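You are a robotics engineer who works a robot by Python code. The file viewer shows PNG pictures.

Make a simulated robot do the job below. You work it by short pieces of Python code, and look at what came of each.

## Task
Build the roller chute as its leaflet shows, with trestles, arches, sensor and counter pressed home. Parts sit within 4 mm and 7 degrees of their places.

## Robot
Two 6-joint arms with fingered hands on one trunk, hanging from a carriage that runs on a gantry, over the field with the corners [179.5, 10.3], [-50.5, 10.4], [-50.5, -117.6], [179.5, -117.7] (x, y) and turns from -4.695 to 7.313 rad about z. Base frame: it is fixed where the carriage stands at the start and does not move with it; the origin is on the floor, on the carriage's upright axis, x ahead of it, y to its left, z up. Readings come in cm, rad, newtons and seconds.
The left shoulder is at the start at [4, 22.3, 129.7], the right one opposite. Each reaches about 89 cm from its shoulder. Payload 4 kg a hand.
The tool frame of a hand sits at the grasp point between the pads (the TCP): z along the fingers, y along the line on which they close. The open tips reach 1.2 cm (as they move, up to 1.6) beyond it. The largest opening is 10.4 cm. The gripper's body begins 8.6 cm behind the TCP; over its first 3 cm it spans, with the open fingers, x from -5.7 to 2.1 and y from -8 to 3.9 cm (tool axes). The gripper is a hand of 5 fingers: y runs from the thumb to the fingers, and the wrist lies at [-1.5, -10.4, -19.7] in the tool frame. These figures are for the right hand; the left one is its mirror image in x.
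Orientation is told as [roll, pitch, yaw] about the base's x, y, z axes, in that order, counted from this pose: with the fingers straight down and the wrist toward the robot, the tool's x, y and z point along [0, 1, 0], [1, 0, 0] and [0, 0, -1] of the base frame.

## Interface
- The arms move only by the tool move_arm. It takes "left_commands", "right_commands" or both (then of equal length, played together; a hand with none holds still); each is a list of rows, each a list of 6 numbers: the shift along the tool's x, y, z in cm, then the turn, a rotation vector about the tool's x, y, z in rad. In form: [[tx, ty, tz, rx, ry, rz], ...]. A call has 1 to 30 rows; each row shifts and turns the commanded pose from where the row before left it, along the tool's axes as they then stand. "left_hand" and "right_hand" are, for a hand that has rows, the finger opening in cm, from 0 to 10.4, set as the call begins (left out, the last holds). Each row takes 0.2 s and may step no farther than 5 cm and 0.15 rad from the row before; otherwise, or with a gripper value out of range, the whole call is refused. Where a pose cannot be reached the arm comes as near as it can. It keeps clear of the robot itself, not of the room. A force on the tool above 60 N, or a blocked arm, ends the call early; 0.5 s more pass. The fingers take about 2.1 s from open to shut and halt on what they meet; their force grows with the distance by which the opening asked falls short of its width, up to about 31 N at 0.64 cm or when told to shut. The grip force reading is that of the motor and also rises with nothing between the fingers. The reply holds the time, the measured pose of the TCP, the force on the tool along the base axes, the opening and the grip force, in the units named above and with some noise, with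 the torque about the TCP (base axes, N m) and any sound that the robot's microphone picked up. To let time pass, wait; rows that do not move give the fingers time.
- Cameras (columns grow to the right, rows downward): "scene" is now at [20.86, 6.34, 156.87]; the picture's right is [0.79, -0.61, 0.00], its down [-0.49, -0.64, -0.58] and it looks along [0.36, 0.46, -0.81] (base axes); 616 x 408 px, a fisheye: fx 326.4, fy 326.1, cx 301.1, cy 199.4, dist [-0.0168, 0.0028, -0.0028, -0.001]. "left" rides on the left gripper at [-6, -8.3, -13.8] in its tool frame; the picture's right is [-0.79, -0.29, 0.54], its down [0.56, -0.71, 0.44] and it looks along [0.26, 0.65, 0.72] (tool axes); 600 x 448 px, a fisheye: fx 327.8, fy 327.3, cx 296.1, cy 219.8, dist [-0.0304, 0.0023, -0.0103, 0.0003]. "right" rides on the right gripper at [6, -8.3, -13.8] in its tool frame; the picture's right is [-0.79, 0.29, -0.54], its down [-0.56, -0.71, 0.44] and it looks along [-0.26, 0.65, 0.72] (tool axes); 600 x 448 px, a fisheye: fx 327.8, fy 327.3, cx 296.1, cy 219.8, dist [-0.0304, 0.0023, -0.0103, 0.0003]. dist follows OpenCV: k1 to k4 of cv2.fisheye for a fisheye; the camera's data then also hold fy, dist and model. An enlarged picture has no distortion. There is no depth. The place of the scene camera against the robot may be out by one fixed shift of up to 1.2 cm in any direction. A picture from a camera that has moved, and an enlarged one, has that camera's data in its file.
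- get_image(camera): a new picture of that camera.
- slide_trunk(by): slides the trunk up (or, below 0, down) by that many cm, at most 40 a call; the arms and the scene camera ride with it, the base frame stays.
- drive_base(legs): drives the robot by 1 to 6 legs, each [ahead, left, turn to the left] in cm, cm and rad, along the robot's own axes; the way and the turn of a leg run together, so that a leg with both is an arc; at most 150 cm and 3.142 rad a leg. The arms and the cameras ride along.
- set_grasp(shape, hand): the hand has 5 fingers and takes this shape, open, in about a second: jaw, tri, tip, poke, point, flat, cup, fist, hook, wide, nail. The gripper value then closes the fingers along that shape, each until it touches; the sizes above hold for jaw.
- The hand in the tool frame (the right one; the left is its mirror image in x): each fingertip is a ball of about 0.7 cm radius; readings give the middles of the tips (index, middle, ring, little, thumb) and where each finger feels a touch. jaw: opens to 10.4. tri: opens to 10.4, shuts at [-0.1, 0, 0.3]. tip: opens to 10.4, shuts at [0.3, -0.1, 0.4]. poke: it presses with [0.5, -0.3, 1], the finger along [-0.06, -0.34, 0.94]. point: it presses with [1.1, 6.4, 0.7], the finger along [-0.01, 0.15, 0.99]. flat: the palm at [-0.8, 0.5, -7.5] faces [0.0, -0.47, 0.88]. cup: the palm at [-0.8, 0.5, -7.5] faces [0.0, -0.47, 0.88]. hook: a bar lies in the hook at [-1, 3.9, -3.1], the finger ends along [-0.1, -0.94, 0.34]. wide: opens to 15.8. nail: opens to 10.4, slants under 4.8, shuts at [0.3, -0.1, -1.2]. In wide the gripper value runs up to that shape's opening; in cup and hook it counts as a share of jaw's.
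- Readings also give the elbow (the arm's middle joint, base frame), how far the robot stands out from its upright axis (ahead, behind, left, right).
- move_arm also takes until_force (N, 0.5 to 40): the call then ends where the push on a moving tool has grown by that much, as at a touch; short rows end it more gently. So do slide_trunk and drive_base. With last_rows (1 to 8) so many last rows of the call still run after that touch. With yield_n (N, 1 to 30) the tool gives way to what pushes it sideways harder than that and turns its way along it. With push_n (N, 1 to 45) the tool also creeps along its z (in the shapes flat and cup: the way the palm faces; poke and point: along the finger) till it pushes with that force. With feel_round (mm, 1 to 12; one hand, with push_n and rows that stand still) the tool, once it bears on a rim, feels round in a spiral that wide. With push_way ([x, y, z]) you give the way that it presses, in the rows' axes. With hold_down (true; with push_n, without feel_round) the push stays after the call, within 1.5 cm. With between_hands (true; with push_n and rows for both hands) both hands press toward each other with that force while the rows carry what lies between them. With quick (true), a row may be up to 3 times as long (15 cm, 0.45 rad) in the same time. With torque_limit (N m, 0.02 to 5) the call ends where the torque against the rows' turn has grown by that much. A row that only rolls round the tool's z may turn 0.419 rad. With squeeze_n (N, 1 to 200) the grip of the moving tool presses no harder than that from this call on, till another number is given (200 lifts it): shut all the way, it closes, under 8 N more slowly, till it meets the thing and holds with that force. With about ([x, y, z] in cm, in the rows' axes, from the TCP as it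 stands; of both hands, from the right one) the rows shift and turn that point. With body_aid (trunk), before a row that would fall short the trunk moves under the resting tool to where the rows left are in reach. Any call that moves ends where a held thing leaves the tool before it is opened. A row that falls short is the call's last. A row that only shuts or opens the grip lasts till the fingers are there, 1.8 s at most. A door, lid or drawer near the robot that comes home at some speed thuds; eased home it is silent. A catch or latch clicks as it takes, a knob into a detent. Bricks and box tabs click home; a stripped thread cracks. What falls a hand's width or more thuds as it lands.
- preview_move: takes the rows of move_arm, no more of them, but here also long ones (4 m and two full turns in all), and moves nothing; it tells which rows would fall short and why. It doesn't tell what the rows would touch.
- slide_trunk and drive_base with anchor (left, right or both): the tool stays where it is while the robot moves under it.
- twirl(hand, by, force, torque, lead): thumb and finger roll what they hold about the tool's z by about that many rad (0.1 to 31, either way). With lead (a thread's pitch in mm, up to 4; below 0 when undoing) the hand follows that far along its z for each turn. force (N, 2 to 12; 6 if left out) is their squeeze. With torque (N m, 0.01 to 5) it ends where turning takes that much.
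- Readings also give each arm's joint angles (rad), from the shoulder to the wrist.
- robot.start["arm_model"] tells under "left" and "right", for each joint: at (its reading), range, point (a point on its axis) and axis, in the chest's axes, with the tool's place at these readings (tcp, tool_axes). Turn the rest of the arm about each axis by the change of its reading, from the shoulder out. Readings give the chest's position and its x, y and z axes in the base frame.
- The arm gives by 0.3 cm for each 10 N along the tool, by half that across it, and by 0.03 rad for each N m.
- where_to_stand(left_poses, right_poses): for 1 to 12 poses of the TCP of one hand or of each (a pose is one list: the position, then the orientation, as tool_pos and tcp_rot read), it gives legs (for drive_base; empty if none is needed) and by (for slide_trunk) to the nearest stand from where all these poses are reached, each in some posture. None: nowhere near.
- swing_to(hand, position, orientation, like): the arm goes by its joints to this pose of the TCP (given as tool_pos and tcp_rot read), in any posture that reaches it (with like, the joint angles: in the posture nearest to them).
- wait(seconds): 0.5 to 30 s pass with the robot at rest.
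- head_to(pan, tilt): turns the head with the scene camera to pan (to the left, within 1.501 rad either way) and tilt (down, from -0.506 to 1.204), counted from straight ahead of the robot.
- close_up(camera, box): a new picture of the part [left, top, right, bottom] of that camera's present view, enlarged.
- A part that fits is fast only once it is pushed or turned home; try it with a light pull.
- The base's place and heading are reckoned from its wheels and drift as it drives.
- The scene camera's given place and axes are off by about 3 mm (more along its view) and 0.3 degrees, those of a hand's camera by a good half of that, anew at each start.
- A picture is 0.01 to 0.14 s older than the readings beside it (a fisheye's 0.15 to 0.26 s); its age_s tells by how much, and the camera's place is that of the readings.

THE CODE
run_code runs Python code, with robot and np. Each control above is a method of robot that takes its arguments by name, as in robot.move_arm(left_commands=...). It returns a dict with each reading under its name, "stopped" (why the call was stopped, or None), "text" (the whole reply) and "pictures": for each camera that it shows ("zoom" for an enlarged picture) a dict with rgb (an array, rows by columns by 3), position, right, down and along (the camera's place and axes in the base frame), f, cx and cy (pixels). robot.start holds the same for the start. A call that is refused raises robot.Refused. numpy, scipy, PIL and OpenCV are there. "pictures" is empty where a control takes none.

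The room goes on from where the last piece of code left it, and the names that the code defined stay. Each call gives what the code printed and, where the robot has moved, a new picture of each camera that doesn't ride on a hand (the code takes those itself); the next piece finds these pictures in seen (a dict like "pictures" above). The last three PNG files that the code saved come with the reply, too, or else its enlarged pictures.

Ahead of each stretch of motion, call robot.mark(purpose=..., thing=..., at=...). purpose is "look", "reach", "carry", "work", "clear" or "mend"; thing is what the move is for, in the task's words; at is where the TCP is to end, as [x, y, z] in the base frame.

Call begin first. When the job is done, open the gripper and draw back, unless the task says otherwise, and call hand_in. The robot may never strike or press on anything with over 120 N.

Request:
begin()

```text
The code runs in /workdir/runs/start0.
t: 0.0
left_tool_pos: [46.44, 34.83, 111.89]
left_tcp_rot: [0.0, 0.0, 0.0]
left_contact_force: [-0.5, 0.4, -0.1]
left_torque: [0.03, 0.01, 0.01]
left_width: 10.37
left_finger_force: 0.0
left_shape: jaw
left_fingertips: [[-1.11, 5.84, 0.31], [1.0, 5.9, 0.43], [3.08, 5.9, 0.01], [5.51, 5.42, -1.82], [0.01, -5.97, 0.18]]
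left_joint angles: [0.433, 0.597, 0.0, 2.349, 0.649, -2.0, 0.449]
left_elbow: [18.56, 41.47, 105.2]
right_tool_pos: [48.71, -38.72, 108.8]
right_tcp_rot: [0.0, 0.0, -0.001]
right_contact_force: [-0.9, 0.2, 0.1]
right_torque: [-0.02, -0.02, -0.01]
right_width: 10.36
right_finger_force: 0.1
right_shape: jaw
right_fingertips: [[1.09, 5.83, 0.32], [-1.07, 5.93, 0.46], [-3.15, 5.88, -0.02], [-5.5, 5.57, -1.78], [-0.01, -5.96, 0.25]]
right_joint angles: [0.339, 0.737, 0.0, 2.225, 0.71, -1.761, 0.429]
right_elbow: [15.43, -45.51, 106.44]
trunk travel left (down, up): [-63.0, 17.0]
robot x, y, heading: [0.1, 0.3, -0.001]
stands out: [56.3, 9.4, 49.3, 53.4]
chest position: [-0.05, -0.06, 129.61]
chest axes: [[1.0, 0.0, 0.0], [0.0, 1.0, 0.0], [0.0, 0.0, 1.0]]
head pan, tilt: [0.918, 0.948]
at 0 s; pictures: scene
```

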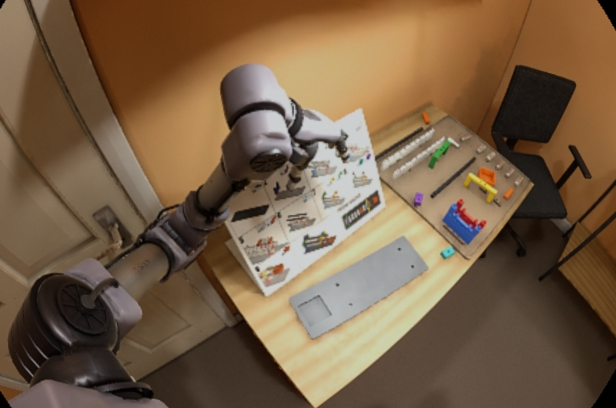

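```python
from PIL import Image
import json
print(robot.start.keys())
print(robot.start['arm_model'])
p=robot.start['pictures']['scene']
print({k:v for k,v in p.items() if k!='rgb'})
def save(pic,name):
    Image.fromarray(pic['rgb'].astype(np.uint8)).save(name)
r=robot.close_up(camera='scene',box=[215,100,395,300]); save(r['pictures']['zoom'],'a.png'); print({k:v for k,v in r['pictures']['zoom'].items() if k!='rgb'}, r['pictures']['zoom']['rgb'].shape)
r=robot.close_up(camera='scene',box=[370,95,540,265]); save(r['pictures']['zoom'],'b.png')
r=robot.close_up(camera='scene',box=[280,220,460,350]); save(r['pictures']['zoom'],'c.png')
```

```text
dict_keys(['stopped', 'text', 't', 'left_tool_pos', 'left_tcp_rot', 'left_contact_force', 'left_torque', 'left_width', 'left_finger_force', 'left_shape', 'left_fingertips', 'left_joint angles', 'left_elbow', 'right_tool_pos', 'right_tcp_rot', 'right_contact_force', 'right_torque', 'right_width', 'right_finger_force', 'right_shape', 'right_fingertips', 'right_joint angles', 'right_elbow', 'trunk travel left (down, up)', 'robot x, y, heading', 'stands out', 'chest position', 'chest axes', 'head pan, tilt', 'pictures', 'arm_model'])
{'left': {'at': [0.43267, 0.59708, 0.0, 2.34869, 0.64909, -2.00032, 0.4489], 'range': [[-1.15192, 2.96706], [-0.40143, 2.56563], [0.0, 0.0], [0.03491, 2.51327], [-2.86234, 2.86234], [-2.00713, 2.00713], [-3.00197, 3.00197]], 'point': [[4.0, 15.24, 0.0], [4.0, 22.3, 0.0], [7.58, 28.1, -7.75], [18.68, 41.65, -24.56], [25.35, 38.96, -17.13], [35.99, 36.31, 1.84], [39.3, 36.31, -2.55]], 'axis': [[0.0, -1.0, 0.0], [0.9078, 0.0, 0.4193], [0.0, 0.0, 0.0], [0.2358, -0.827, -0.5104], [-0.4034, 0.3946, -0.8256], [-0.3466, -0.9009, -0.2612], [-0.6019, 0.0001, 0.7986]], 'slides': [False, False, False, False, False,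 False, False], 'tcp': [46.43, 34.81, -17.88], 'tool_axes': [[0.0, 1.0, -0.0001], [1.0, 0.0, 0.0], [0.0, -0.0001, -1.0]]}, 'right': {'at': [0.33842, 0.73705, 0.0, 2.2246, 0.71052, -1.76139, 0.429], 'range': [[-1.15192, 2.96706], [-0.40143, 2.56563], [0.0, 0.0], [0.03491, 2.51327], [-2.86234, 2.86234], [-2.00713, 2.00713], [-3.00197, 3.00197]], 'point': [[4.0, -15.23, 0.0], [4.0, -22.3, 0.0], [6.54, -29.24, -7.21], [15.32, -45.43, -23.03], [23.57, -43.0, -17.29], [38.23, -40.11, -1.27], [41.54, -40.11, -5.66]], 'axis': [[0.0, -1.0, 0.0], [-0.9433, 0.0, -0.3321], [0.0, 0.0, 0.0], [-0.2232, -0.7405, 0.6339], [0.5992, 0.4087, 0.6884], [0.3324, -0.9093, 0.2506], [0.6017, -0.0002, -0.7987]], 'slides': [False, False, False, False, False, False, False], 'tcp': [48.67, -38.61, -20.99], 'tool_axes': [[-0.0001, 1.0, -0.0003], [1.0, 0.0001, -0.0002], [-0.0002, -0.0003, -1.0]]}}
{'position': array([ 20.86,   6.34, 156.87]), 'right': array([ 0.794, -0.608,  0.   ]), 'down': array([-0.4935, -0.6445, -0.584 ]), 'along': array([ 0.3551,  0.4637, -0.8117]), 'f': 326.4, 'cx': 301.1, 'cy': 199.4, 'fy': 326.1, 'dist': array([-0.0168,  0.0028, -0.0028, -0.001 ]), 'model': 'fisheye', 'age_s': 0.177}
{'position': array([ 20.86,   6.34, 156.87]), 'right': array([ 0.794, -0.608,  0.   ]), 'down': array([-0.4935, -0.6445, -0.584 ]), 'along': array([ 0.3551,  0.4637, -0.8117]), 'f': 941.1, 'cx': 295.2, 'cy': 306.0, 'age_s': 0.177} (616, 616, 3)
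at 0 s; pictures: a.png, b.png, c.png
```

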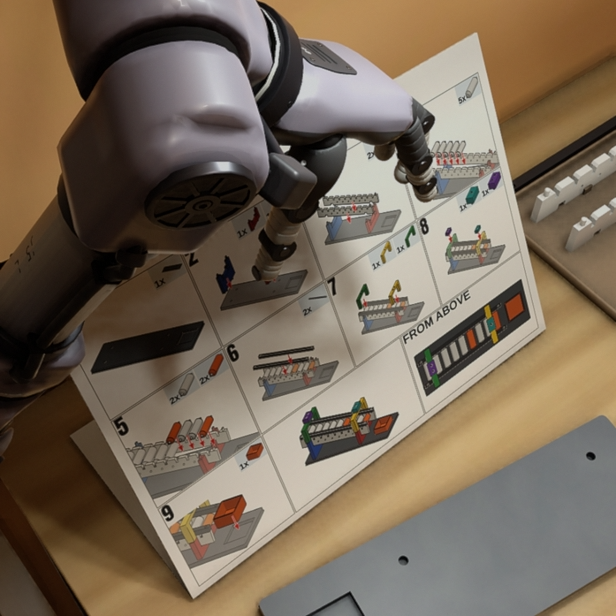

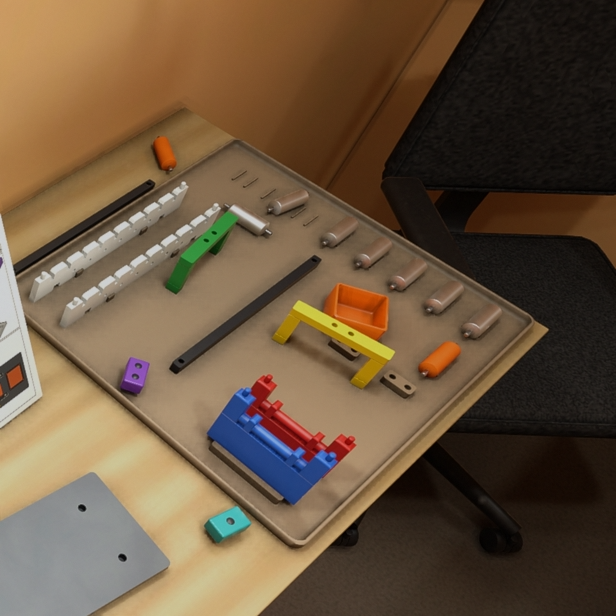

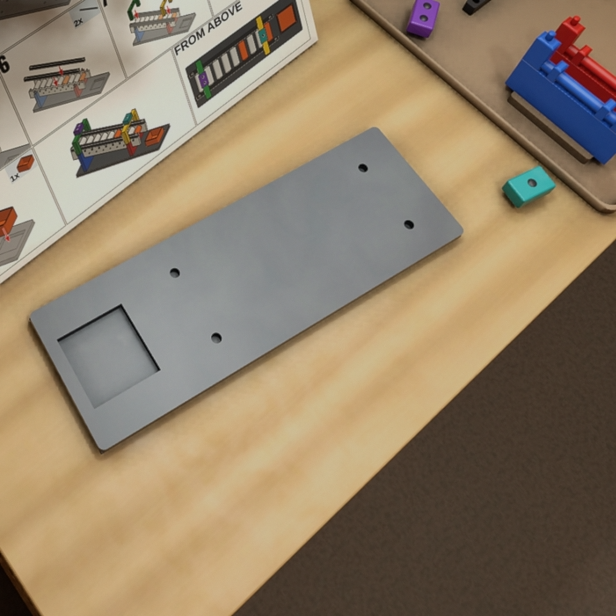

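```python
r=robot.get_image(camera='left'); save(r['pictures']['left'],'a.png'); print({k:v for k,v in r['pictures']['left'].items() if k!='rgb'})
r=robot.get_image(camera='right'); save(r['pictures']['right'],'b.png'); print({k:v for k,v in r['pictures']['right'].items() if k!='rgb'})
r=robot.close_up(camera='scene',box=[290,180,390,270]); save(r['pictures']['zoom'],'c.png')
```

```text
{'position': array([ 37.96,  28.84, 125.63]), 'right': array([-0.2897, -0.7879, -0.5434]), 'down': array([-0.706 ,  0.5592, -0.4345]), 'along': array([ 0.6463,  0.2578, -0.7183]), 'f': 327.8, 'cx': 296.1, 'cy': 219.8, 'fy': 327.3, 'dist': array([-0.0304,  0.0023, -0.0103,  0.0003]), 'model': 'fisheye', 'age_s': 0.241}
{'position': array([ 40.06, -32.63, 122.53]), 'right': array([ 0.288 , -0.7883,  0.5437]), 'down': array([-0.7065, -0.5582, -0.435 ]), 'along': array([ 0.6465, -0.2588, -0.7176]), 'f': 327.8, 'cx': 296.1, 'cy': 219.8, 'fy': 327.3, 'dist': array([-0.0304,  0.0023, -0.0103,  0.0003]), 'model': 'fisheye', 'age_s': 0.217}
at 0 s; pictures: a.png, b.png, c.png
```

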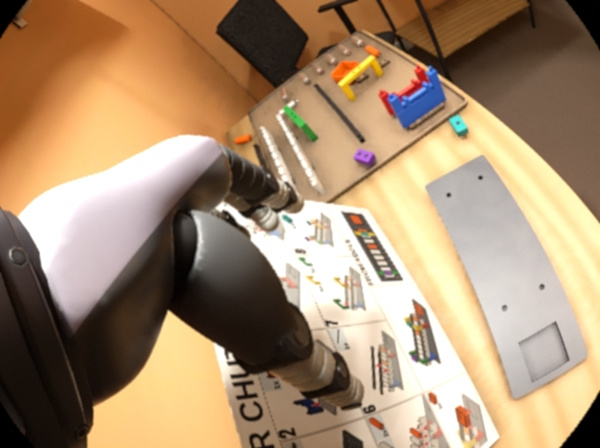

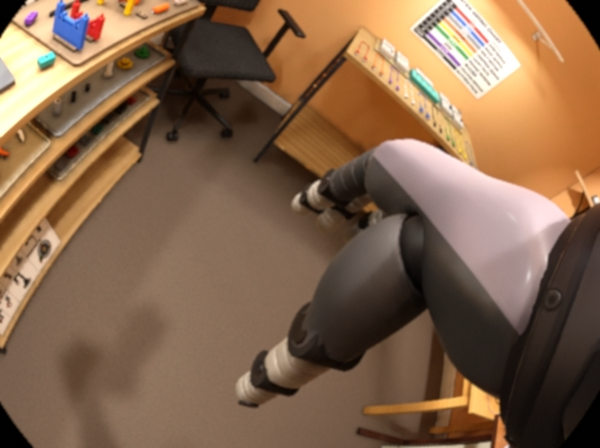

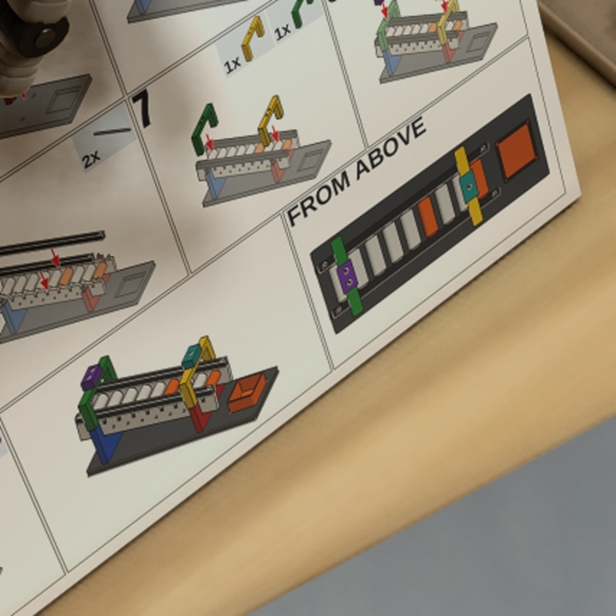

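```python
import cv2
from scipy.spatial.transform import Rotation as Rot
np.set_printoptions(precision=2,suppress=True,linewidth=160)
def ray(p,u,v):
    x=(u-p['cx'])/p['f']; y=(v-p['cy'])/p.get('fy',p['f'])
    if 'dist' in p and p.get('model')=='fisheye':
        td=np.hypot(x,y); k=p['dist']; t=td
        for _ in range(20):
            t=td/(1+k[0]*t**2+k[1]*t**4+k[2]*t**6+k[3]*t**8)
        s=np.sin(t)/max(td,1e-9); d=np.array([x*s,y*s,np.cos(t)])
    else:
        d=np.array([x,y,1.]); d/=np.linalg.norm(d)
    return d[0]*np.array(p['right'])+d[1]*np.array(p['down'])+d[2]*np.array(p['along'])
def onz(p,u,v,z):
    d=ray(p,u,v); o=np.array(p['position']); return o+d*(z-o[2])/d[2]
def proj(p,X):
    d=np.array(X,float)-np.array(p['position']); c=np.array([d@p['right'],d@p['down'],d@p['along']])
    if 'dist' in p and p.get('model')=='fisheye':
        r=np.hypot(c[0],c[1]); t=np.arctan2(r,c[2]); k=p['dist']
        td=t*(1+k[0]*t**2+k[1]*t**4+k[2]*t**6+k[3]*t**8); x,y=c[0]/r*td,c[1]/r*td
    else: x,y=c[0]/c[2],c[1]/c[2]
    return np.array([p['cx']+p['f']*x,p['cy']+p.get('fy',p['f'])*y])
def tri(obs):
    A=np.zeros((3,3));b=np.zeros(3)
    for p,u,v in obs:
        d=ray(p,u,v);M=np.eye(3)-np.outer(d,d);A+=M;b+=M@np.array(p['position'])
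    X=np.linalg.solve(A,b)
    res=[np.linalg.norm(np.cross(X-np.array(p['position']),ray(p,u,v))) for p,u,v in obs]
    return X,np.array(res)
def zoom(cam,box,name=None):
    p=robot.close_up(camera=cam,box=[int(round(b)) for b in box])['pictures']['zoom']
    if name: save(p,name)
    return p
S0=robot.start['pictures']['scene']
zs=zoom('scene',[280,220,460,350])
zl=zoom('left',[410,140,600,410],'a.png')
zl2=zoom('left',[220,20,470,200],'b.png')
print(zl['rgb'].shape)
```

```text
(600, 600, 3)
at 0 s; pictures: a.png, b.png
```

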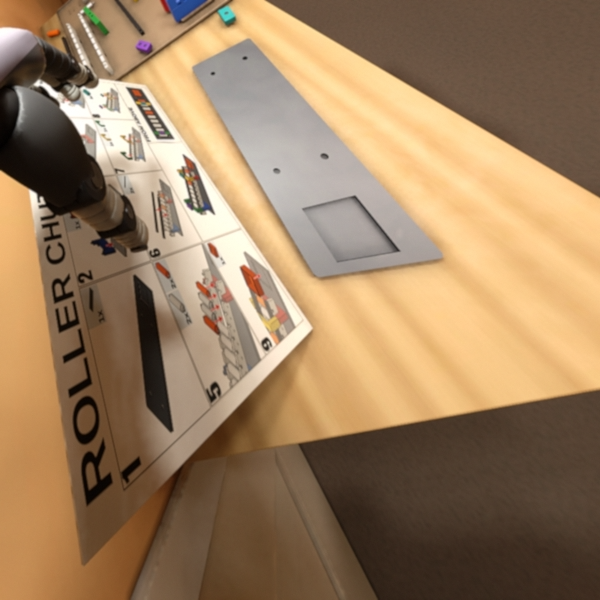

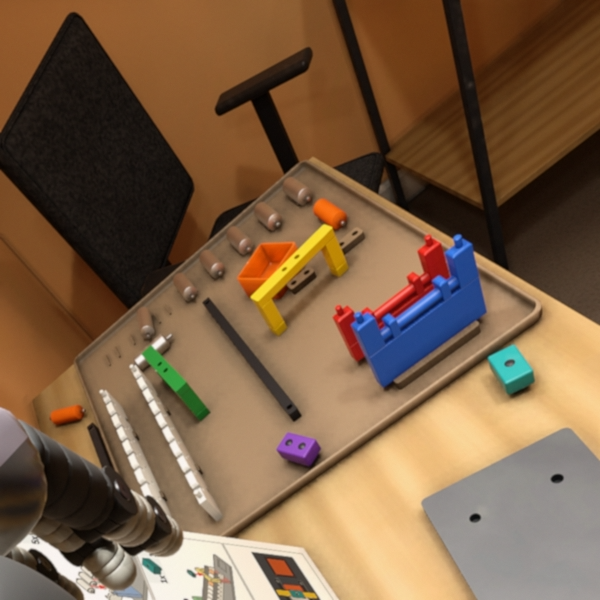

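```python
print(tri([(zs,363,168),(zl2,475,517)]))
print(tri([(zs,408.5,224.5),(zl2,557,478)]))
print(tri([(zs,175,272.5),(zl,276.5,171)]))
print(tri([(zs,216.5,338),(zl,324.5,156)]))
print(tri([(zs,532,183),(zl2,509.5,362)]))
for z in [76]:
    for n,(u,v) in dict(tl=(315,407),tr=(535,184),br=(431,102),bl=(197,252),leafL=(267,297),leafR=(386,207),tray1=(468,259),tray2=(534,183),tray3=(447,116),tray4=(380,176)).items():
        print(n,onz(S0,u,v,z))
```

```text
(array([63.67, 20.28, 82.32]), array([0.44, 0.44]))
(array([62.85, 14.42, 82.17]), array([0.42, 0.42]))
(array([44.39, 23.12, 83.25]), array([0.27, 0.27]))
(array([43.62, 17.3 , 82.83]), array([0.26, 0.26]))
(array([73.89, 10.37, 82.64]), array([0.46, 0.46]))
tl [22.57  3.24 76.  ]
tr [133.66   2.64  76.  ]
br [133.41  59.71  76.  ]
bl [21.44 55.9  76.  ]
leafL [30.31 33.18 76.  ]
leafR [75.21 34.38 76.  ]
tray1 [82.37  4.98 76.  ]
tray2 [133.71   3.22  76.  ]
tray3 [131.73  49.55  76.  ]
tray4 [82.67 44.28 76.  ]
at 0 s; pictures: none, as the robot has not moved
```

```python
z1=zoom('scene',[425,180,505,260],'a.png')
z2=zoom('scene',[455,135,535,215],'b.png')
z3=zoom('scene',[375,105,465,195],'c.png')
```

```text
at 0 s; pictures: a.png, b.png, c.png
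```

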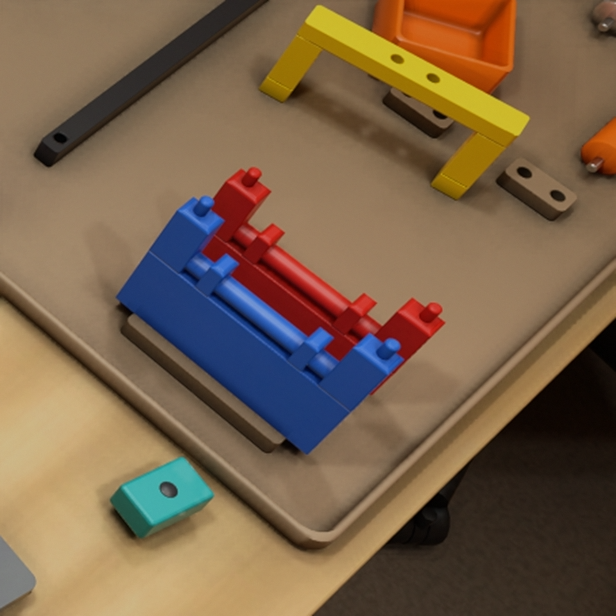

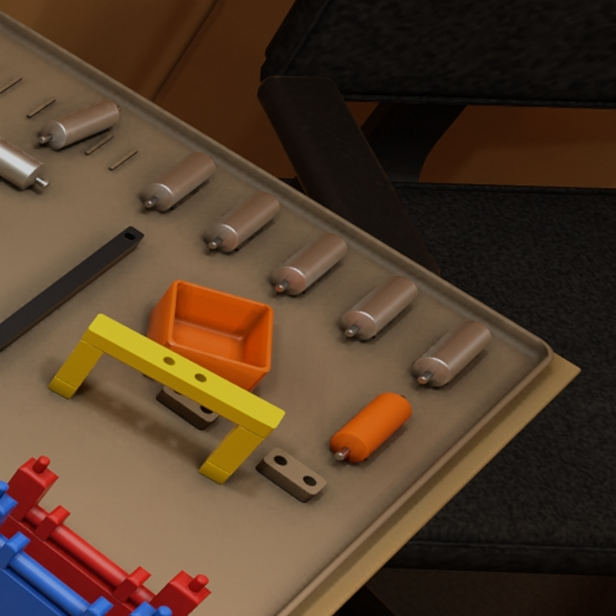

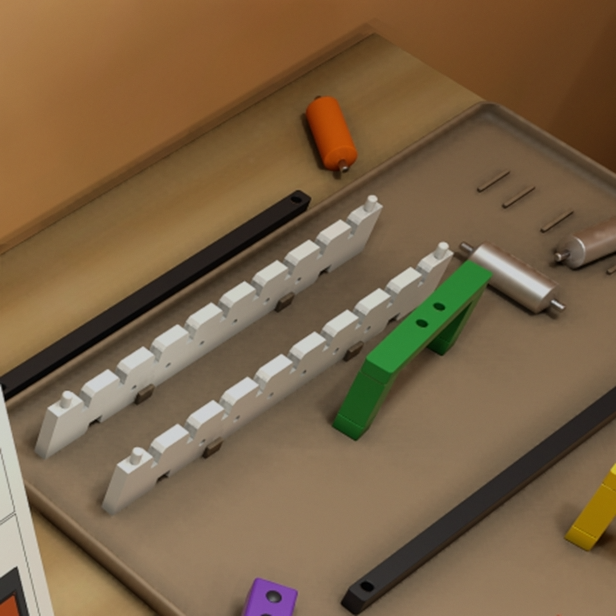

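```python
AM=robot.start['arm_model']
R0=np.array([[0,1,0],[1,0,0],[0,0,-1.]]).T   # columns: tool x,y,z at zero rpy
def rpy2R(rpy): return Rot.from_euler('xyz',rpy).as_matrix()@R0
def R2rpy(R): return Rot.from_matrix(R@R0.T).as_euler('xyz')
def rv2R(v):
    th=np.linalg.norm(v)
    if th<1e-12: return np.eye(3)
    k=v/th;K=np.array([[0,-k[2],k[1]],[k[2],0,-k[0]],[-k[1],k[0],0]])
    return np.eye(3)+np.sin(th)*K+(1-np.cos(th))*K@K
JI=[0,1,3,4,5,6]
def fk(hand,q,full=False):
    m=AM[hand];R=np.eye(3);t=np.zeros(3);pts=[];axs=[]
    for i in JI:
        a=np.array(m['axis'][i]);a=a/np.linalg.norm(a);p=np.array(m['point'][i])
        pts.append(R@p+t);axs.append(R@a)
        Ri=rv2R(a*(q[i]-m['at'][i]));t=R@(p-Ri@p)+t;R=R@Ri
    P=R@np.array(m['tcp'])+t;Rt=R@np.array(m['tool_axes']).T
    return (P,Rt,np.array(pts),np.array(axs)) if full else (P,Rt)
def ik(hand,P,R,q0=None,it=60):
    m=AM[hand];q=np.array(m['at'] if q0 is None else q0,float);lo=np.array(m['range'])[:,0];hi=np.array(m['range'])[:,1]
    for _ in range(it):
        p,r,pts,axs=fk(hand,q,True)
        e=np.r_[(P-p),30*Rot.from_matrix(R@r.T).as_rotvec()]
        if np.linalg.norm(e)<0.01:break
        J=np.r_[np.cross(axs,p-pts).T,30*axs.T]
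        dq=np.linalg.solve(J.T@J+1.0*np.eye(6),J.T@e);s=np.abs(dq).max()
        if s>0.4:dq*=0.4/s
        q[JI]+=dq;q=np.clip(q,lo,hi)
    marg=np.minimum(q-lo,hi-q)[JI].min()
    return q,np.linalg.norm(e),marg
def Rz(a): return rv2R(np.array([0,0,a]))
# yaw ranges for the right hand, tool vertical, chest frame
for dz in [-35,-45,-55]:
  print('dz',dz)
  for fx in [25,35,45,55,65]:
    row=[]
    for fy in [25,10,-5,-20,-35,-50]:
        ok=[]
        for sgn in (1,-1):
            q=None;last=None
            for a in np.arange(0,181,10):
                q,e,mg=ik('right',np.array([fx,fy,dz]),rpy2R([0,0,np.radians(sgn*a)]),q,it=40)
                if e>0.1 or mg<0.03:break
                last=sgn*a
            ok.append(last)
        row.append(f"{str(ok[1]):>5}..{str(ok[0]):<5}")
    print(fx,' '.join(row))
```

```text
dz -35
25  None..None   None..None   None..None   None..None   None..None   None..None 
35  None..None   None..None   None..None   None..None   None..None   None..None 
45  None..None   None..None   None..None   None..None    -90..90     None..None 
55  None..None   None..None   None..None    -20..80     -100..80     -120..80   
65  None..None   None..None   None..None   -100..90     -110..70     -100..40   
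dz -45
25  None..None   None..None   None..None   None..None   -110..10     None..None 
35  None..None   None..None   None..None   None..None   -100..110    None..None 
45  None..None   None..None   None..None    -10..90     -110..100    -120..100  
55  None..None   None..None   None..None   -130..110    -160..120    -130..60   
65  None..None   None..None   None..None    -80..80      -90..60      -80..20   
dz -55
25  None..None   None..None   None..None      0..110    -130..130    -140..140  
35  None..None   None..None   None..None    -10..110    -130..120    -150..130  
45  None..None   None..None   None..None    -50..120    -150..130    -160..80   
55  None..None   None..None   None..None   -110..100    -120..80     -100..40   
65  None..None   None..None    -20..50      -50..50      -60..30     None..None
at 0 s; pictures: none, as the robot has not moved
```

```python
def brot(a,th):
    K=np.array([[0,-a[2],a[1]],[a[2],0,-a[0]],[-a[1],a[0],0]])
    return np.eye(3)+np.sin(th)[:,None,None]*K+(1-np.cos(th))[:,None,None]*(K@K)
def bfk(hand,Q):
    m=AM[hand];N=len(Q);R=np.tile(np.eye(3),(N,1,1));t=np.zeros((N,3));pts=[];axs=[]
    for i in JI:
        a=np.array(m['axis'][i]);a=a/np.linalg.norm(a);p=np.array(m['point'][i])
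        pts.append(R@p+t);axs.append(R@a)
        Ri=brot(a,Q[:,i]-m['at'][i]);t=np.einsum('nij,nj->ni',R,p-Ri@p)+t;R=R@Ri
    return R@np.array(m['tcp'])+t,R@np.array(m['tool_axes']).T,np.stack(pts,1),np.stack(axs,1)
def bik(hand,P,R,Q0,it=50):
    m=AM[hand];Q=np.array(Q0,float).copy();lo=np.array(m['range'])[:,0];hi=np.array(m['range'])[:,1]
    for _ in range(it):
        p,r,pts,axs=bfk(hand,Q)
        e=np.concatenate([P-p,30*Rot.from_matrix(R@r.transpose(0,2,1)).as_rotvec()],1)
        J=np.concatenate([np.cross(axs,p[:,None]-pts),30*axs],2).transpose(0,2,1)
        JT=J.transpose(0,2,1)
        dq=np.linalg.solve(JT@J+1.0*np.eye(6),(JT@e[...,None]))[...,0]
        s=np.abs(dq).max(1,keepdims=True);dq*=np.minimum(1,0.4/np.maximum(s,1e-9))
        Q[:,JI]+=dq;Q=np.clip(Q,lo,hi)
    return Q,np.linalg.norm(e,axis=1),np.minimum(Q-lo,hi-Q)[:,JI].min(1)
yaws=np.arange(-180,180,15)
def yawmap(hand,P,tilt=0):
    seeds=[[0.3,0.5,0,1.5,a,-1.2,b] for a,b in [(0.5,0.4),(1.5,-1),(-1,1.5),(1.5,1.5),(-1,-1.5),(0,2.5),(0,-2.5)]]
    Rs=np.array([Rz(np.radians(a))@rpy2R([0,-tilt,0]) for a in yaws for s in seeds]);Q0=np.array([s for a in yaws for s in seeds])
    Q,e,mg=bik(hand,np.tile(P,(len(Q0),1)),Rs,Q0)
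    ok=((e<0.1)&(mg>0.04)&(Q[:,5]<0.2)).reshape(len(yaws),-1).any(1)
    return ''.join(('|' if a==0 else '#') if o else (':' if a==0 else '.') for a,o in zip(yaws,ok))
for dz in [-40,-48,-56]:
  print('dz',dz,'fy=',[5,-8,-20,-35,-50])
  for fx in [25,35,45,55,65]:
    print(fx,' '.join(yawmap('right',np.array([fx,fy,dz])) for fy in [5,-8,-20,-35,-50]))
```

```text
dz -40 fy= [5, -8, -20, -35, -50]
25 ............:........... ............:........... ............:........... ......###...:.......##.. #....#......:........##.
35 ............:........... ............:........... ............:#####...... ......######|#######.... ......###...:....###....
45 ............:........... ............:....#...... ............|#####...... ......######|######..... .....#######|######.....
55 ............:........... ............:..#####...# .....#....##|######..... .....#######|######..... ...#########|#####......
65 ............:....#...... ............:######..... ......######|######..... .....#######|####....... ......######|##.........
dz -48 fy= [5, -8, -20, -35, -50]
25 ............:........... ............:........... ............:######..... .....#######|########... .....#####..:....#####..
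35 ............:........... ............:.....#..... ............:######..... .....#######|#######.... .....#######|#######....
45 ............:........... ............:...####.... ...........#|######..... ....########|#######.... ...#########|#########..
55 ............:........... ............:.#######... ...#########|#########.. ...#########|#######.... ....########|####.......
65 ............:...#....... ............|#####...... .......#####|####....... .......#####|###........ ........####|...........
dz -56 fy= [5, -8, -20, -35, -50]
25 ............:........... ............:........... ............|#######.... ...#########|########... ...#########|#########..
35 ............:........... ............:...#####... ...........#|#######.... ...#########|########... ..##########|#########..
45 ............:........... #...........:..######### ..####...###|#########.. .###########|##########. ..##########|#####......
55 ............:.....#..... ............:#######.... .....#######|#######.... .....#######|#####...... ......######|##.........
65 ............:........... ..........##|###........ .........###|###........ .........###|#.......... ............:...........
at 0 s; pictures: none, as the robot has not moved
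```

```python
zb=zoom('scene',[370,95,540,265])
def T(n,a,b):
    X,res=tri([(zb,)+a,(zl2,)+b]);print(n,X,res[0].round(2));return X
T('blue peg far',(244,391),(362,315));T('blue peg near',(332,455),(459,239))
T('red peg far',(269,378),(339,309));T('red peg near',(352,438),(429,239))
T('yellow far',(297,305),(257,296));T('yellow near',(391,357),(329,229))
T('purple',(136,371),(296,443));T('bar a',(178,363),(292,407));T('bar b',(316,259),(208,301))
T('green a',(181,260),(190,397));T('green b',(232,216),(149,352))
T('rail1 far',(184,185),(105,391));T('rail2 far',(216,206),(134,367));T('rail2 near',(76,301),(201,494))
T('orange1',(440,358),(329,213));T('orange2',(164,153),(66,414));T('g1',(482,320),(297,190));T('g2',(443,297),(268,216));T('g3',(407,275),(239,240));T('g4',(372,252),(212,264));T('g5',(338,232),(186,287));T('g6',(288,203),(147,325));T('g7',(248,220),(154,351))
T('tray corner',(300,545),(541,309));T('tray corner2',(535,322),(311,159));T('tray corner3',(237,142),(75,357));T('table corner',(186,104),(33,400))
print(onz(zb,153,185,83),onz(zb,16,268,83))
```

```text
blue peg far [80.99 17.58 90.16] 0.58
blue peg near [81.82  8.3  89.63] 0.59
red peg far [87.28 17.54 87.08] 0.54
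red peg near [87.2   8.25 87.28] 0.63
yellow far [99.94 21.86 85.5 ] 0.59
yellow near [102.45  11.51  84.68] 0.59
purple [80.38 27.66 83.05] 0.54
bar a [85.98 25.86 81.87] 0.52
bar b [114.23  25.95  80.34] 0.65
green a [96.42 34.45 83.65] 1.19
green b [108.37  35.74  83.65] 0.66
rail1 far [109.76  43.67  82.48] 0.64
rail2 far [109.68  38.61  82.54] 0.64
rail2 near [82.26 38.2  83.42] 0.72
orange1 [111.42   8.33  80.63] 0.58
orange2 [118.34  52.08  78.28] 0.46
g1 [120.99   8.25  80.45] 0.59
g2 [121.04  12.98  80.26] 0.58
g3 [121.29  17.67  80.11] 0.49
g4 [121.38  22.43  80.05] 0.61
g5 [121.21  27.1   80.03] 0.6
g6 [122.69  34.77  78.61] 0.62
g7 [114.22  35.65  79.7 ] 0.63
tray corner [78.3   4.73 80.88] 0.56
tray corner2 [125.02   4.16  80.63] 0.86
tray corner3 [127.03  46.64  79.65] 0.31
table corner [133.8   58.93  75.48] 0.74
[106.52  46.56  83.  ] [81.6  46.97 83.  ]
at 0 s; pictures: 014_zoom.png
```

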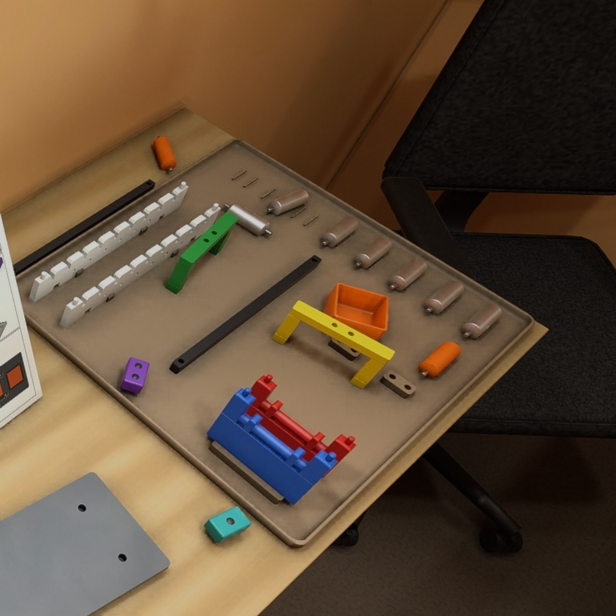

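```python
st=robot.start
def tipsW(r,hand):
    R=rpy2R(r[hand+'_tcp_rot']);return np.array(r[hand+'_tool_pos'])+np.array(r[hand+'_fingertips'])@R.T
tw=tipsW(st,'left');print(tw)
zf=zoom('scene',[280,125,360,205])
im=zf['rgb'].copy()
for t in tw:
    u,v=proj(zf,t);cv2.circle(im,(int(u),int(v)),int(0.7*zf['f']/np.linalg.norm(t-zf['position'])),(0,255,0),1)
Image.fromarray(im).save('a.png')
from scipy.optimize import least_squares
pairs=[((244,391),(362,315)),((332,455),(459,239)),((269,378),(339,309)),((352,438),(429,239)),((178,363),(292,407)),((316,259),(208,301)),((184,185),(105,391)),((216,206),(134,367)),((482,320),(297,190)),((443,297),(268,216)),((407,275),(239,240)),((372,252),(212,264)),((338,232),(186,287)),((82,508),(475,517)),((122,557),(557,478))]
obs=[((zb,)+a,(zl2,)+b) for a,b in pairs]+[((zs,175,272.5),(zl,276.5,171)),((zs,216.5,338),(zl,324.5,156))]
def sh(p,s): q=dict(p);q['position']=np.array(p['position'])+s;return q
def f(s):
    out=[];X=[]
    for a,b in obs:
        x,res=tri([(sh(a[0],s),)+a[1:],b]);out.append(res[0]*10);X.append(x)
    X=np.array(X)
    out+=[(X[4,2]-X[5,2])*2,(X[13,2]-X[15,2])*2,(X[14,2]-X[16,2])*2]
    f.X=X
    return np.r_[out,s*0.3]
s=least_squares(f,np.zeros(3)).x;print(s,f(s));print(f.X)
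```

```text
[[ 52.28  33.72 111.58]
 [ 52.34  35.83 111.46]
 [ 52.34  37.91 111.88]
 [ 51.86  40.34 113.71]
 [ 40.47  34.84 111.71]]
[ 0.39  0.68 -2.54] [ 0.17  0.18  0.54  0.49  0.67  0.68  0.87  0.74  0.43  0.5   1.16  0.54  0.58  0.36  0.21  0.63  0.22  1.61 -0.27 -0.05  0.12  0.21 -0.76]
[[ 78.66  17.89  91.41]
 [ 79.45   9.05  90.91]
 [ 84.53  17.86  88.58]
 [ 84.51   9.03  88.72]
 [ 83.45  25.77  83.48]
 [109.4   25.81  82.67]
 [104.37  42.22  85.26]
 [104.6   37.59  85.1 ]
 [116.03   9.12  82.6 ]
 [115.99  13.59  82.48]
 [116.11  18.01  82.41]
 [116.1   22.5   82.42]
 [115.8   26.88  82.49]
 [ 62.78  20.44  82.91]
 [ 61.83  14.81  83.09]
 [ 44.23  23.19  83.05]
 [ 43.37  17.48  83.11]]
at 0 s; pictures: a.png
```

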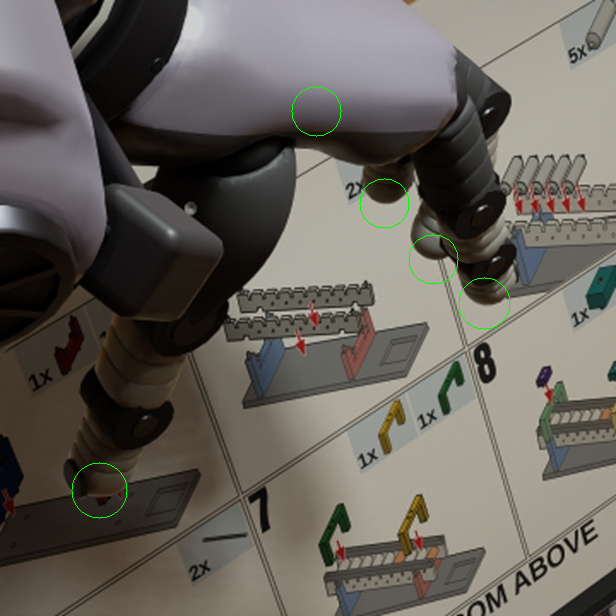

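```python
def yawmap(hand,P,tilt=0):
    seeds=[[j1,0.5,0,1.5,a,-1.2,b] for j1 in (0.3,-0.7) for a,b in [(0.5,0.4),(1.5,-1),(-1,1.5),(1.5,1.5),(-1,-1.5),(0,2.5),(0,-2.5)]]
    Rs=np.array([Rz(np.radians(a))@rpy2R([0,-tilt,0]) for a in yaws for s in seeds]);Q0=np.array([s for a in yaws for s in seeds])
    Q,e,mg=bik(hand,np.tile(P,(len(Q0),1)),Rs,Q0,it=40)
    ok=((e<0.1)&(mg>0.04)&(Q[:,5]<0.2)).reshape(len(yaws),-1).any(1)
    return ''.join(('|' if a==0 else '#') if o else (':' if a==0 else '.') for a,o in zip(yaws,ok))
for dz in [-50,-60]:
  print('dz',dz,'fy=',[-15,-25,-35,-45,-55,-65])
  for fx in [-25,-10,5,20,35,50,62]:
    print('%4d'%fx,' '.join(yawmap('right',np.array([fx,fy,dz])) for fy in [-15,-25,-35,-45,-55,-65]))
```

```text
dz -50 fy= [-15, -25, -35, -45, -55, -65]
 -25 ............:........... ............:........... ............:........... ............:........... ............:........... ............:...........
 -10 ............:........... ............:........... ............:........... ............:........... ............:........... ............:...........
   5 ............:......#.... ............:......###.. ...####.....:.........## ##.###......:........... ............:........... ............:....####...
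  20 ............:..####..... ...........#|########... ....########|###.#####.. ....######..:.....#####. ...#####....:....####### .#####......:..########.
  35 ............:.#####..... ....#.....##|#######.... ....########|#######.... ....########|########... ...#########|#######.... ############|####.......
  50 ............|########... ....########|#######.... ...#########|########... ..##########|######..... ...#########|###........ .....#######|#..........
  62 .......#####|#####...... ......######|#####...... ......######|####....... ......######|##......... ........####|........... ............:...........
dz -60 fy= [-15, -25, -35, -45, -55, -65]
 -25 ............:........... ............:........... ............:........... ............:........... ............:........... ........#...:........###
 -10 ............:.......##.. .##.........:........### ..##........:.........## #.#.........:........... ............:...#######. .##.........:#..........
   5 ............:.########.. .##.....##..:..########. .#########..:....####### ..#######...:...######## ..######....:..######### ############:.#######...
  20 ............:.#######... ..###...####|########... ..##########|#########.. ..##########|##########. .###########|##########. ############|###.......#
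  35 ............:#########.. ..##########|########... ..##########|#########.. .###########|##########. ############|#####...... ...#########|#..........
  50 .....#...###|########... ....########|#######.... ....########|######..... ....########|####....... ......######|#.......... .........#..:...........
  62 .........###|###........ .........###|###........ ........####|#.......... ..........##:........... ............:........... ............:...........
at 0 s; pictures: none, as the robot has not moved
```

```python
Ss=sh(S0,np.array([-0.2,-0.3,-0.7]))
bl=onz(Ss,267,297,82);br=onz(Ss,386,207,82);print(bl,br)
ex=(br-bl)/np.linalg.norm(br-bl)
d=ray(Ss,361,108);o=Ss['position'];t=((br-o)@ex)/(d@ex);print('top right',o+t*d)
d=ray(zl,82,563);o=zl['position'];b2=onz(zl,311,327,82);t=((b2-o)@ex)/(d@ex);print('top left',o+t*d,b2)
def toChest(P,R,st):
    X,Y,h,Z=st;Rb=Rz(h);return Rb.T@(np.array(P)-np.array([X,Y,Z])),Rb.T@R
def Ryaw(deg): return rpy2R([0,0,np.radians(deg)])
SEEDS=np.array([[0.3,0.5,0,1.5,a,-1.2,b] for a,b in [(0.5,0.4),(1.5,-1),(-1,1.5),(1.5,1.5),(-1,-1.5)]])
def best(P,R,st,hand='right'):
    p,r=toChest(P,R,st);n=len(SEEDS)
    Q,e,mg=bik(hand,np.tile(p,(n,1)),np.tile(r,(n,1,1)),SEEDS,40)
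    sc=np.where((e<0.1)&(Q[:,5]<0),mg,-e-1);i=sc.argmax();return Q[i],sc[i]
for st_ in [(72,-40,2.356,139.6),(68,-38,2.2,139.6),(62,-38,2.0,139.6),(75,-38,2.356,139.6),(65,-38,2.356,139.6)]:
    print(st_)
    for P,y in [((80,13,87),180),((80,13,100),180),((62.4,17.5,87),172),((62.4,17.5,98),172),((85.5,13,85),180),((44,20,86),172),((44,20,97),172)]:
        q,s_=best(P,Ryaw(y),st_);print('  ',P,q,round(s_,2))
```

```text
[29.32 30.66 82.  ] [70.51 31.76 82.  ]
top right [ 70.11  46.74 107.45]
top left [ 29.1   45.57 107.09] [29.49 31.07 82.  ]
(72, -40, 2.356, 139.6)
   (80, 13, 87) [-0.53  1.    0.    1.87  1.36 -0.7  -0.81] 0.62
   (80, 13, 100) [-0.75  1.47  0.    1.7  -1.25  0.45  2.13] -8.5
   (62.4, 17.5, 87) [ 0.05  0.39  0.    1.66  0.78 -1.17 -0.67] 0.79
   (62.4, 17.5, 98) [ 0.06  0.53  0.    1.94  0.85 -1.36 -0.42] 0.57
   (85.5, 13, 85) [-0.65  1.11  0.    1.77  1.65 -0.56 -1.06] 0.5
   (44, 20, 86) [ 0.53  0.04  0.    1.03  0.47 -1.07 -0.78] 0.44
   (44, 20, 97) [ 0.53  0.05  0.    1.38  0.42 -1.39 -0.62] 0.45
(68, -38, 2.2, 139.6)
   (80, 13, 87) [-0.36  0.84  0.    1.85  1.29 -0.96 -0.93] 0.66
   (80, 13, 100) [-0.78  1.56  0.    1.78 -0.87  0.45  1.74] -2.26
   (62.4, 17.5, 87) [ 0.1   0.25  0.    1.65  0.71 -1.29 -0.81] 0.66
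   (62.4, 17.5, 98) [ 0.14  0.34  0.    1.94  0.77 -1.52 -0.58] 0.48
   (85.5, 13, 85) [-0.45  0.95  0.    1.75  1.5  -0.84 -1.11] 0.7
   (44, 20, 86) [ 0.52 -0.09  0.    1.05  0.4  -1.13 -0.87] 0.31
   (44, 20, 97) [ 0.52 -0.11  0.    1.39  0.34 -1.44 -0.73] 0.29
(62, -38, 2.0, 139.6)
   (80, 13, 87) [-0.09  0.65  0.    1.71  1.23 -1.28 -1.14] 0.72
   (80, 13, 100) [-0.17  1.04  0.    2.03  1.48 -1.17 -0.83] 0.49
   (62.4, 17.5, 87) [ 0.22  0.14  0.    1.54  0.68 -1.4  -1.  ] 0.54
   (62.4, 17.5, 98) [ 0.27  0.18  0.    1.82  0.72 -1.66 -0.79] 0.35
   (85.5, 13, 85) [-0.14  0.75  0.    1.59  1.37 -1.21 -1.29] 0.8
   (44, 20, 86) [ 0.57 -0.19  0.    0.96  0.38 -1.16 -1.02] 0.21
   (44, 20, 97) [ 0.56 -0.23  0.    1.32  0.31 -1.48 -0.88] 0.17
(75, -38, 2.356, 139.6)
   (80, 13, 87) [-0.49  0.87  0.    1.93  1.19 -0.79 -0.72] 0.58
   (80, 13, 100) [-0.73  1.56  0.    2.25  1.38 -0.36 -0.32] -9.12
   (62.4, 17.5, 87) [ 0.07  0.29  0.    1.67  0.67 -1.21 -0.66] 0.69
   (62.4, 17.5, 98) [ 0.1   0.39  0.    1.96  0.72 -1.44 -0.44] 0.56
   (85.5, 13, 85) [-0.62  1.01  0.    1.86  1.41 -0.61 -0.89] 0.53
   (44, 20, 86) [ 0.55 -0.03  0.    1.    0.4  -1.05 -0.75] 0.37
   (44, 20, 97) [ 0.55 -0.04  0.    1.35  0.34 -1.37 -0.61] 0.37
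(65, -38, 2.356, 139.6)
   (80, 13, 87) [-0.89  1.39  0.    1.86  2.01 -0.27 -1.22] 0.26
   (80, 13, 100) [-0.92  1.85  0.    1.74  2.86 -0.35 -1.86] -11.62
   (62.4, 17.5, 87) [-0.18  0.59  0.    1.8   0.93 -1.04 -0.61] 0.71
   (62.4, 17.5, 98) [-0.24  0.89  0.    2.09  1.03 -1.04 -0.29] 0.43
   (85.5, 13, 85) [-0.91  1.37  0.    1.66  2.47 -0.4  -1.73] 0.24
   (44, 20, 86) [ 0.31  0.13  0.    1.36  0.54 -1.18 -0.74] 0.53
   (44, 20, 97) [ 0.34  0.16  0.    1.67  0.53 -1.46 -0.57] 0.54
at 0 s; pictures: none, as the robot has not moved
```

```python
def arc_leg(cur,goal):
    dx=np.array(goal[:2])-np.array(cur[:2]);dh=goal[2]-cur[2]
    d=Rz(-cur[2]-dh/2)[:2,:2]@dx
    if abs(dh)>1e-6:d=d*(dh/2)/np.sin(dh/2)
    return [float(d[0]),float(d[1]),float(dh)]
LAST={'r':robot.start}
def upd(r,show=False):
    LAST['r']=r
    if show: print(r['text'])
    return r
leg=arc_leg([0.1,0.3,-0.001],[68,-41,2.1]);print(leg)
robot.mark(purpose='reach',thing='blue trestle',at=[77,20,119])
r=upd(robot.slide_trunk(by=10))
r=upd(robot.drive_base(legs=[leg]),True)
r=upd(robot.head_to(pan=-0.5,tilt=1.0))
print(r['robot x, y, heading'])
```

```text
[-2.421156986649154, -96.1894603028538, 2.101]
t: 7.2
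left_tool_pos: [14.92, -19.0, 121.83]
left_tcp_rot: [0.001, 0.001, 2.101]
left_contact_force: [0.2, 0.5, -0.2]
left_torque: [0.01, 0.0, 0.0]
left_width: 10.37
left_finger_force: 0.0
left_shape: jaw
left_fingertips: [[-1.11, 5.84, 0.31], [1.0, 5.9, 0.43], [3.08, 5.9, 0.01], [5.51, 5.42, -1.82], [0.01, -5.97, 0.18]]
left_joint angles: [0.433, 0.597, 0.0, 2.349, 0.648, -2.0, 0.449]
left_elbow: [22.98, -46.38, 115.21]
right_tool_pos: [77.12, 20.07, 118.69]
right_tcp_rot: [0.0, 0.001, 2.102]
right_contact_force: [0.3, 0.2, 0.3]
right_torque: [0.01, 0.03, 0.02]
right_width: 10.39
right_finger_force: 0.0
right_shape: jaw
right_fingertips: [[1.09, 5.83, 0.32], [-1.07, 5.93, 0.46], [-3.15, 5.88, -0.02], [-5.5, 5.57, -1.78], [-0.01, -5.96, 0.25]]
right_joint angles: [0.339, 0.737, 0.0, 2.225, 0.71, -1.763, 0.429]
right_elbow: [99.61, -5.03, 116.81]
trunk travel left (down, up): [-73.0, 7.0]
robot x, y, heading: [68.06, -41.59, 2.104]
stands out: [56.3, 9.4, 49.2, 53.4]
chest position: [68.34, -41.38, 139.71]
chest axes: [[-0.5063, 0.8623, 0.0], [-0.8623, -0.5063, -0.0003], [-0.0003, -0.0001, 1.0]]
head pan, tilt: [0.918, 0.948]
cut short: leg 1
[68.05, -41.59, 2.104]
at 9 s; pictures: scene
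```

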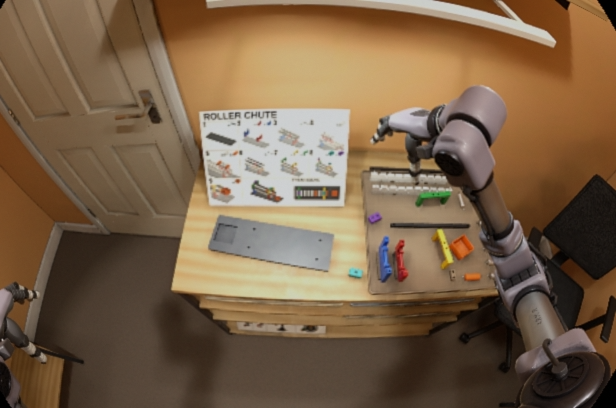

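```python
S1=seen['scene'];print({k:v for k,v in S1.items() if k!='rgb'})
zoom('scene',[197,100,352,215],'a.png')
zoom('scene',[198,108,278,168],'b.png')
zoom('scene',[272,108,352,168],'c.png')
```

```text
{'position': array([ 60.04, -19.98, 166.46]), 'right': array([1.  , 0.03, 0.  ]), 'down': array([ 0.03, -0.84, -0.54]), 'along': array([-0.02,  0.54, -0.84]), 'f': 326.4, 'cx': 301.1, 'cy': 199.4, 'fy': 326.1, 'dist': array([-0.02,  0.  , -0.  , -0.  ]), 'model': 'fisheye', 'age_s': 0.179}
at 9 s; pictures: a.png, b.png, c.png
```

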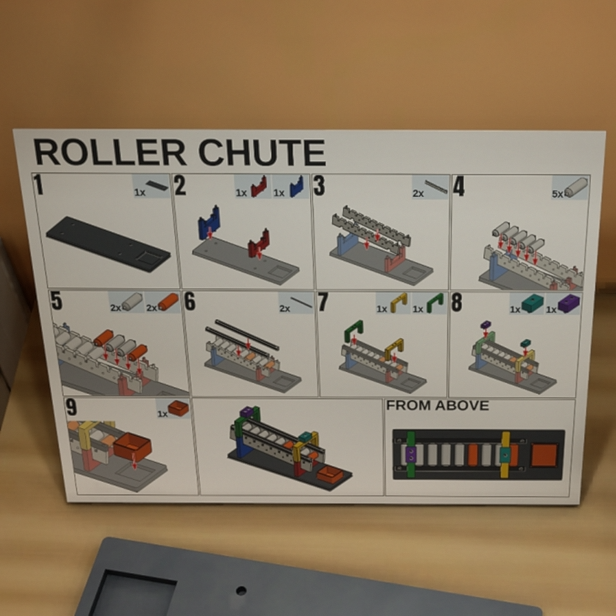

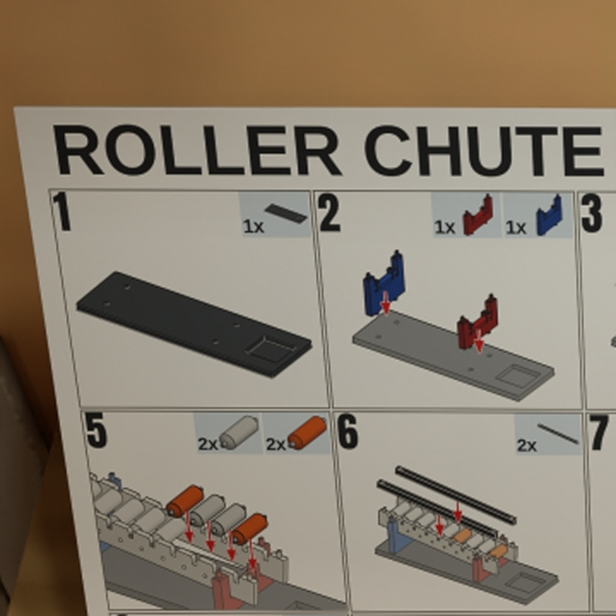

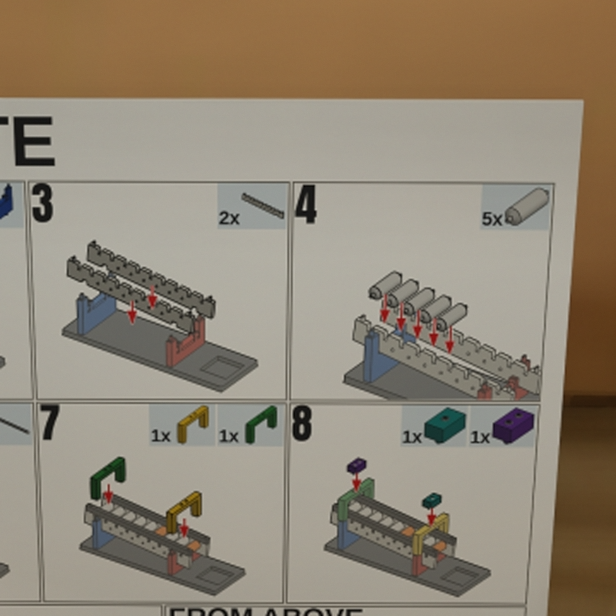

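```python
zoom('scene',[288,170,348,210],'a.png')
zoom('scene',[243,168,291,210],'b.png')
zoom('scene',[204,146,252,208],'c.png')
```

```text
at 9 s; pictures: a.png, b.png, c.png
```

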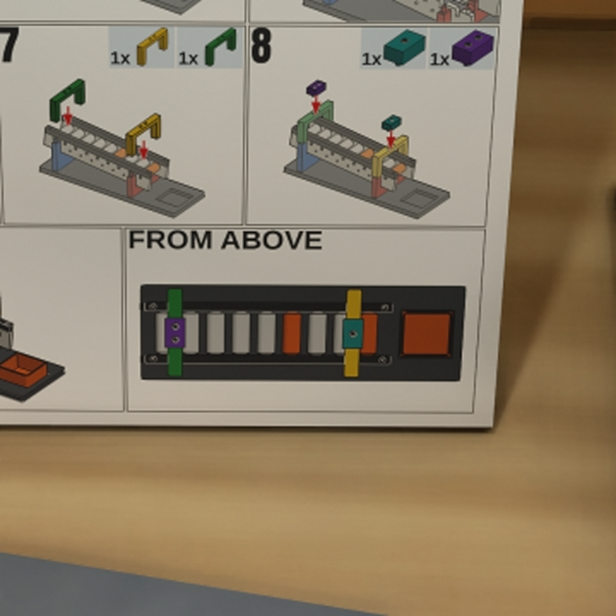

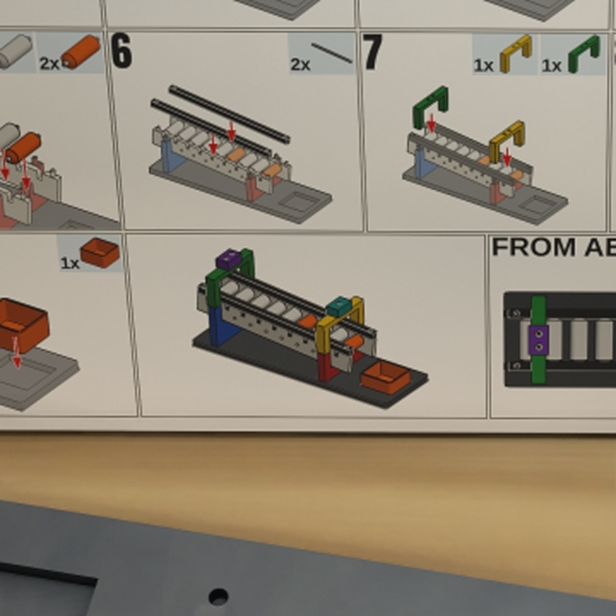

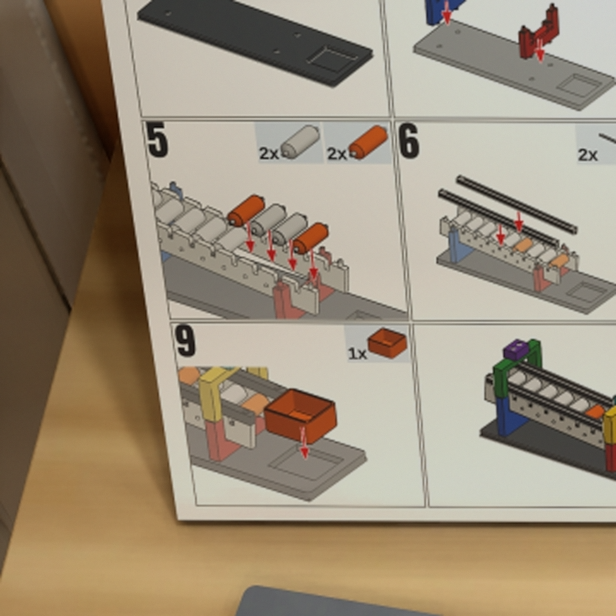

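```python
A1=zoom('scene',[345,225,420,295],'a.png')
A2=zoom('scene',[362,150,467,235],'b.png')
A3=zoom('scene',[420,215,500,295],'c.png')
```

```text
at 9 s; pictures: a.png, b.png, c.png
```

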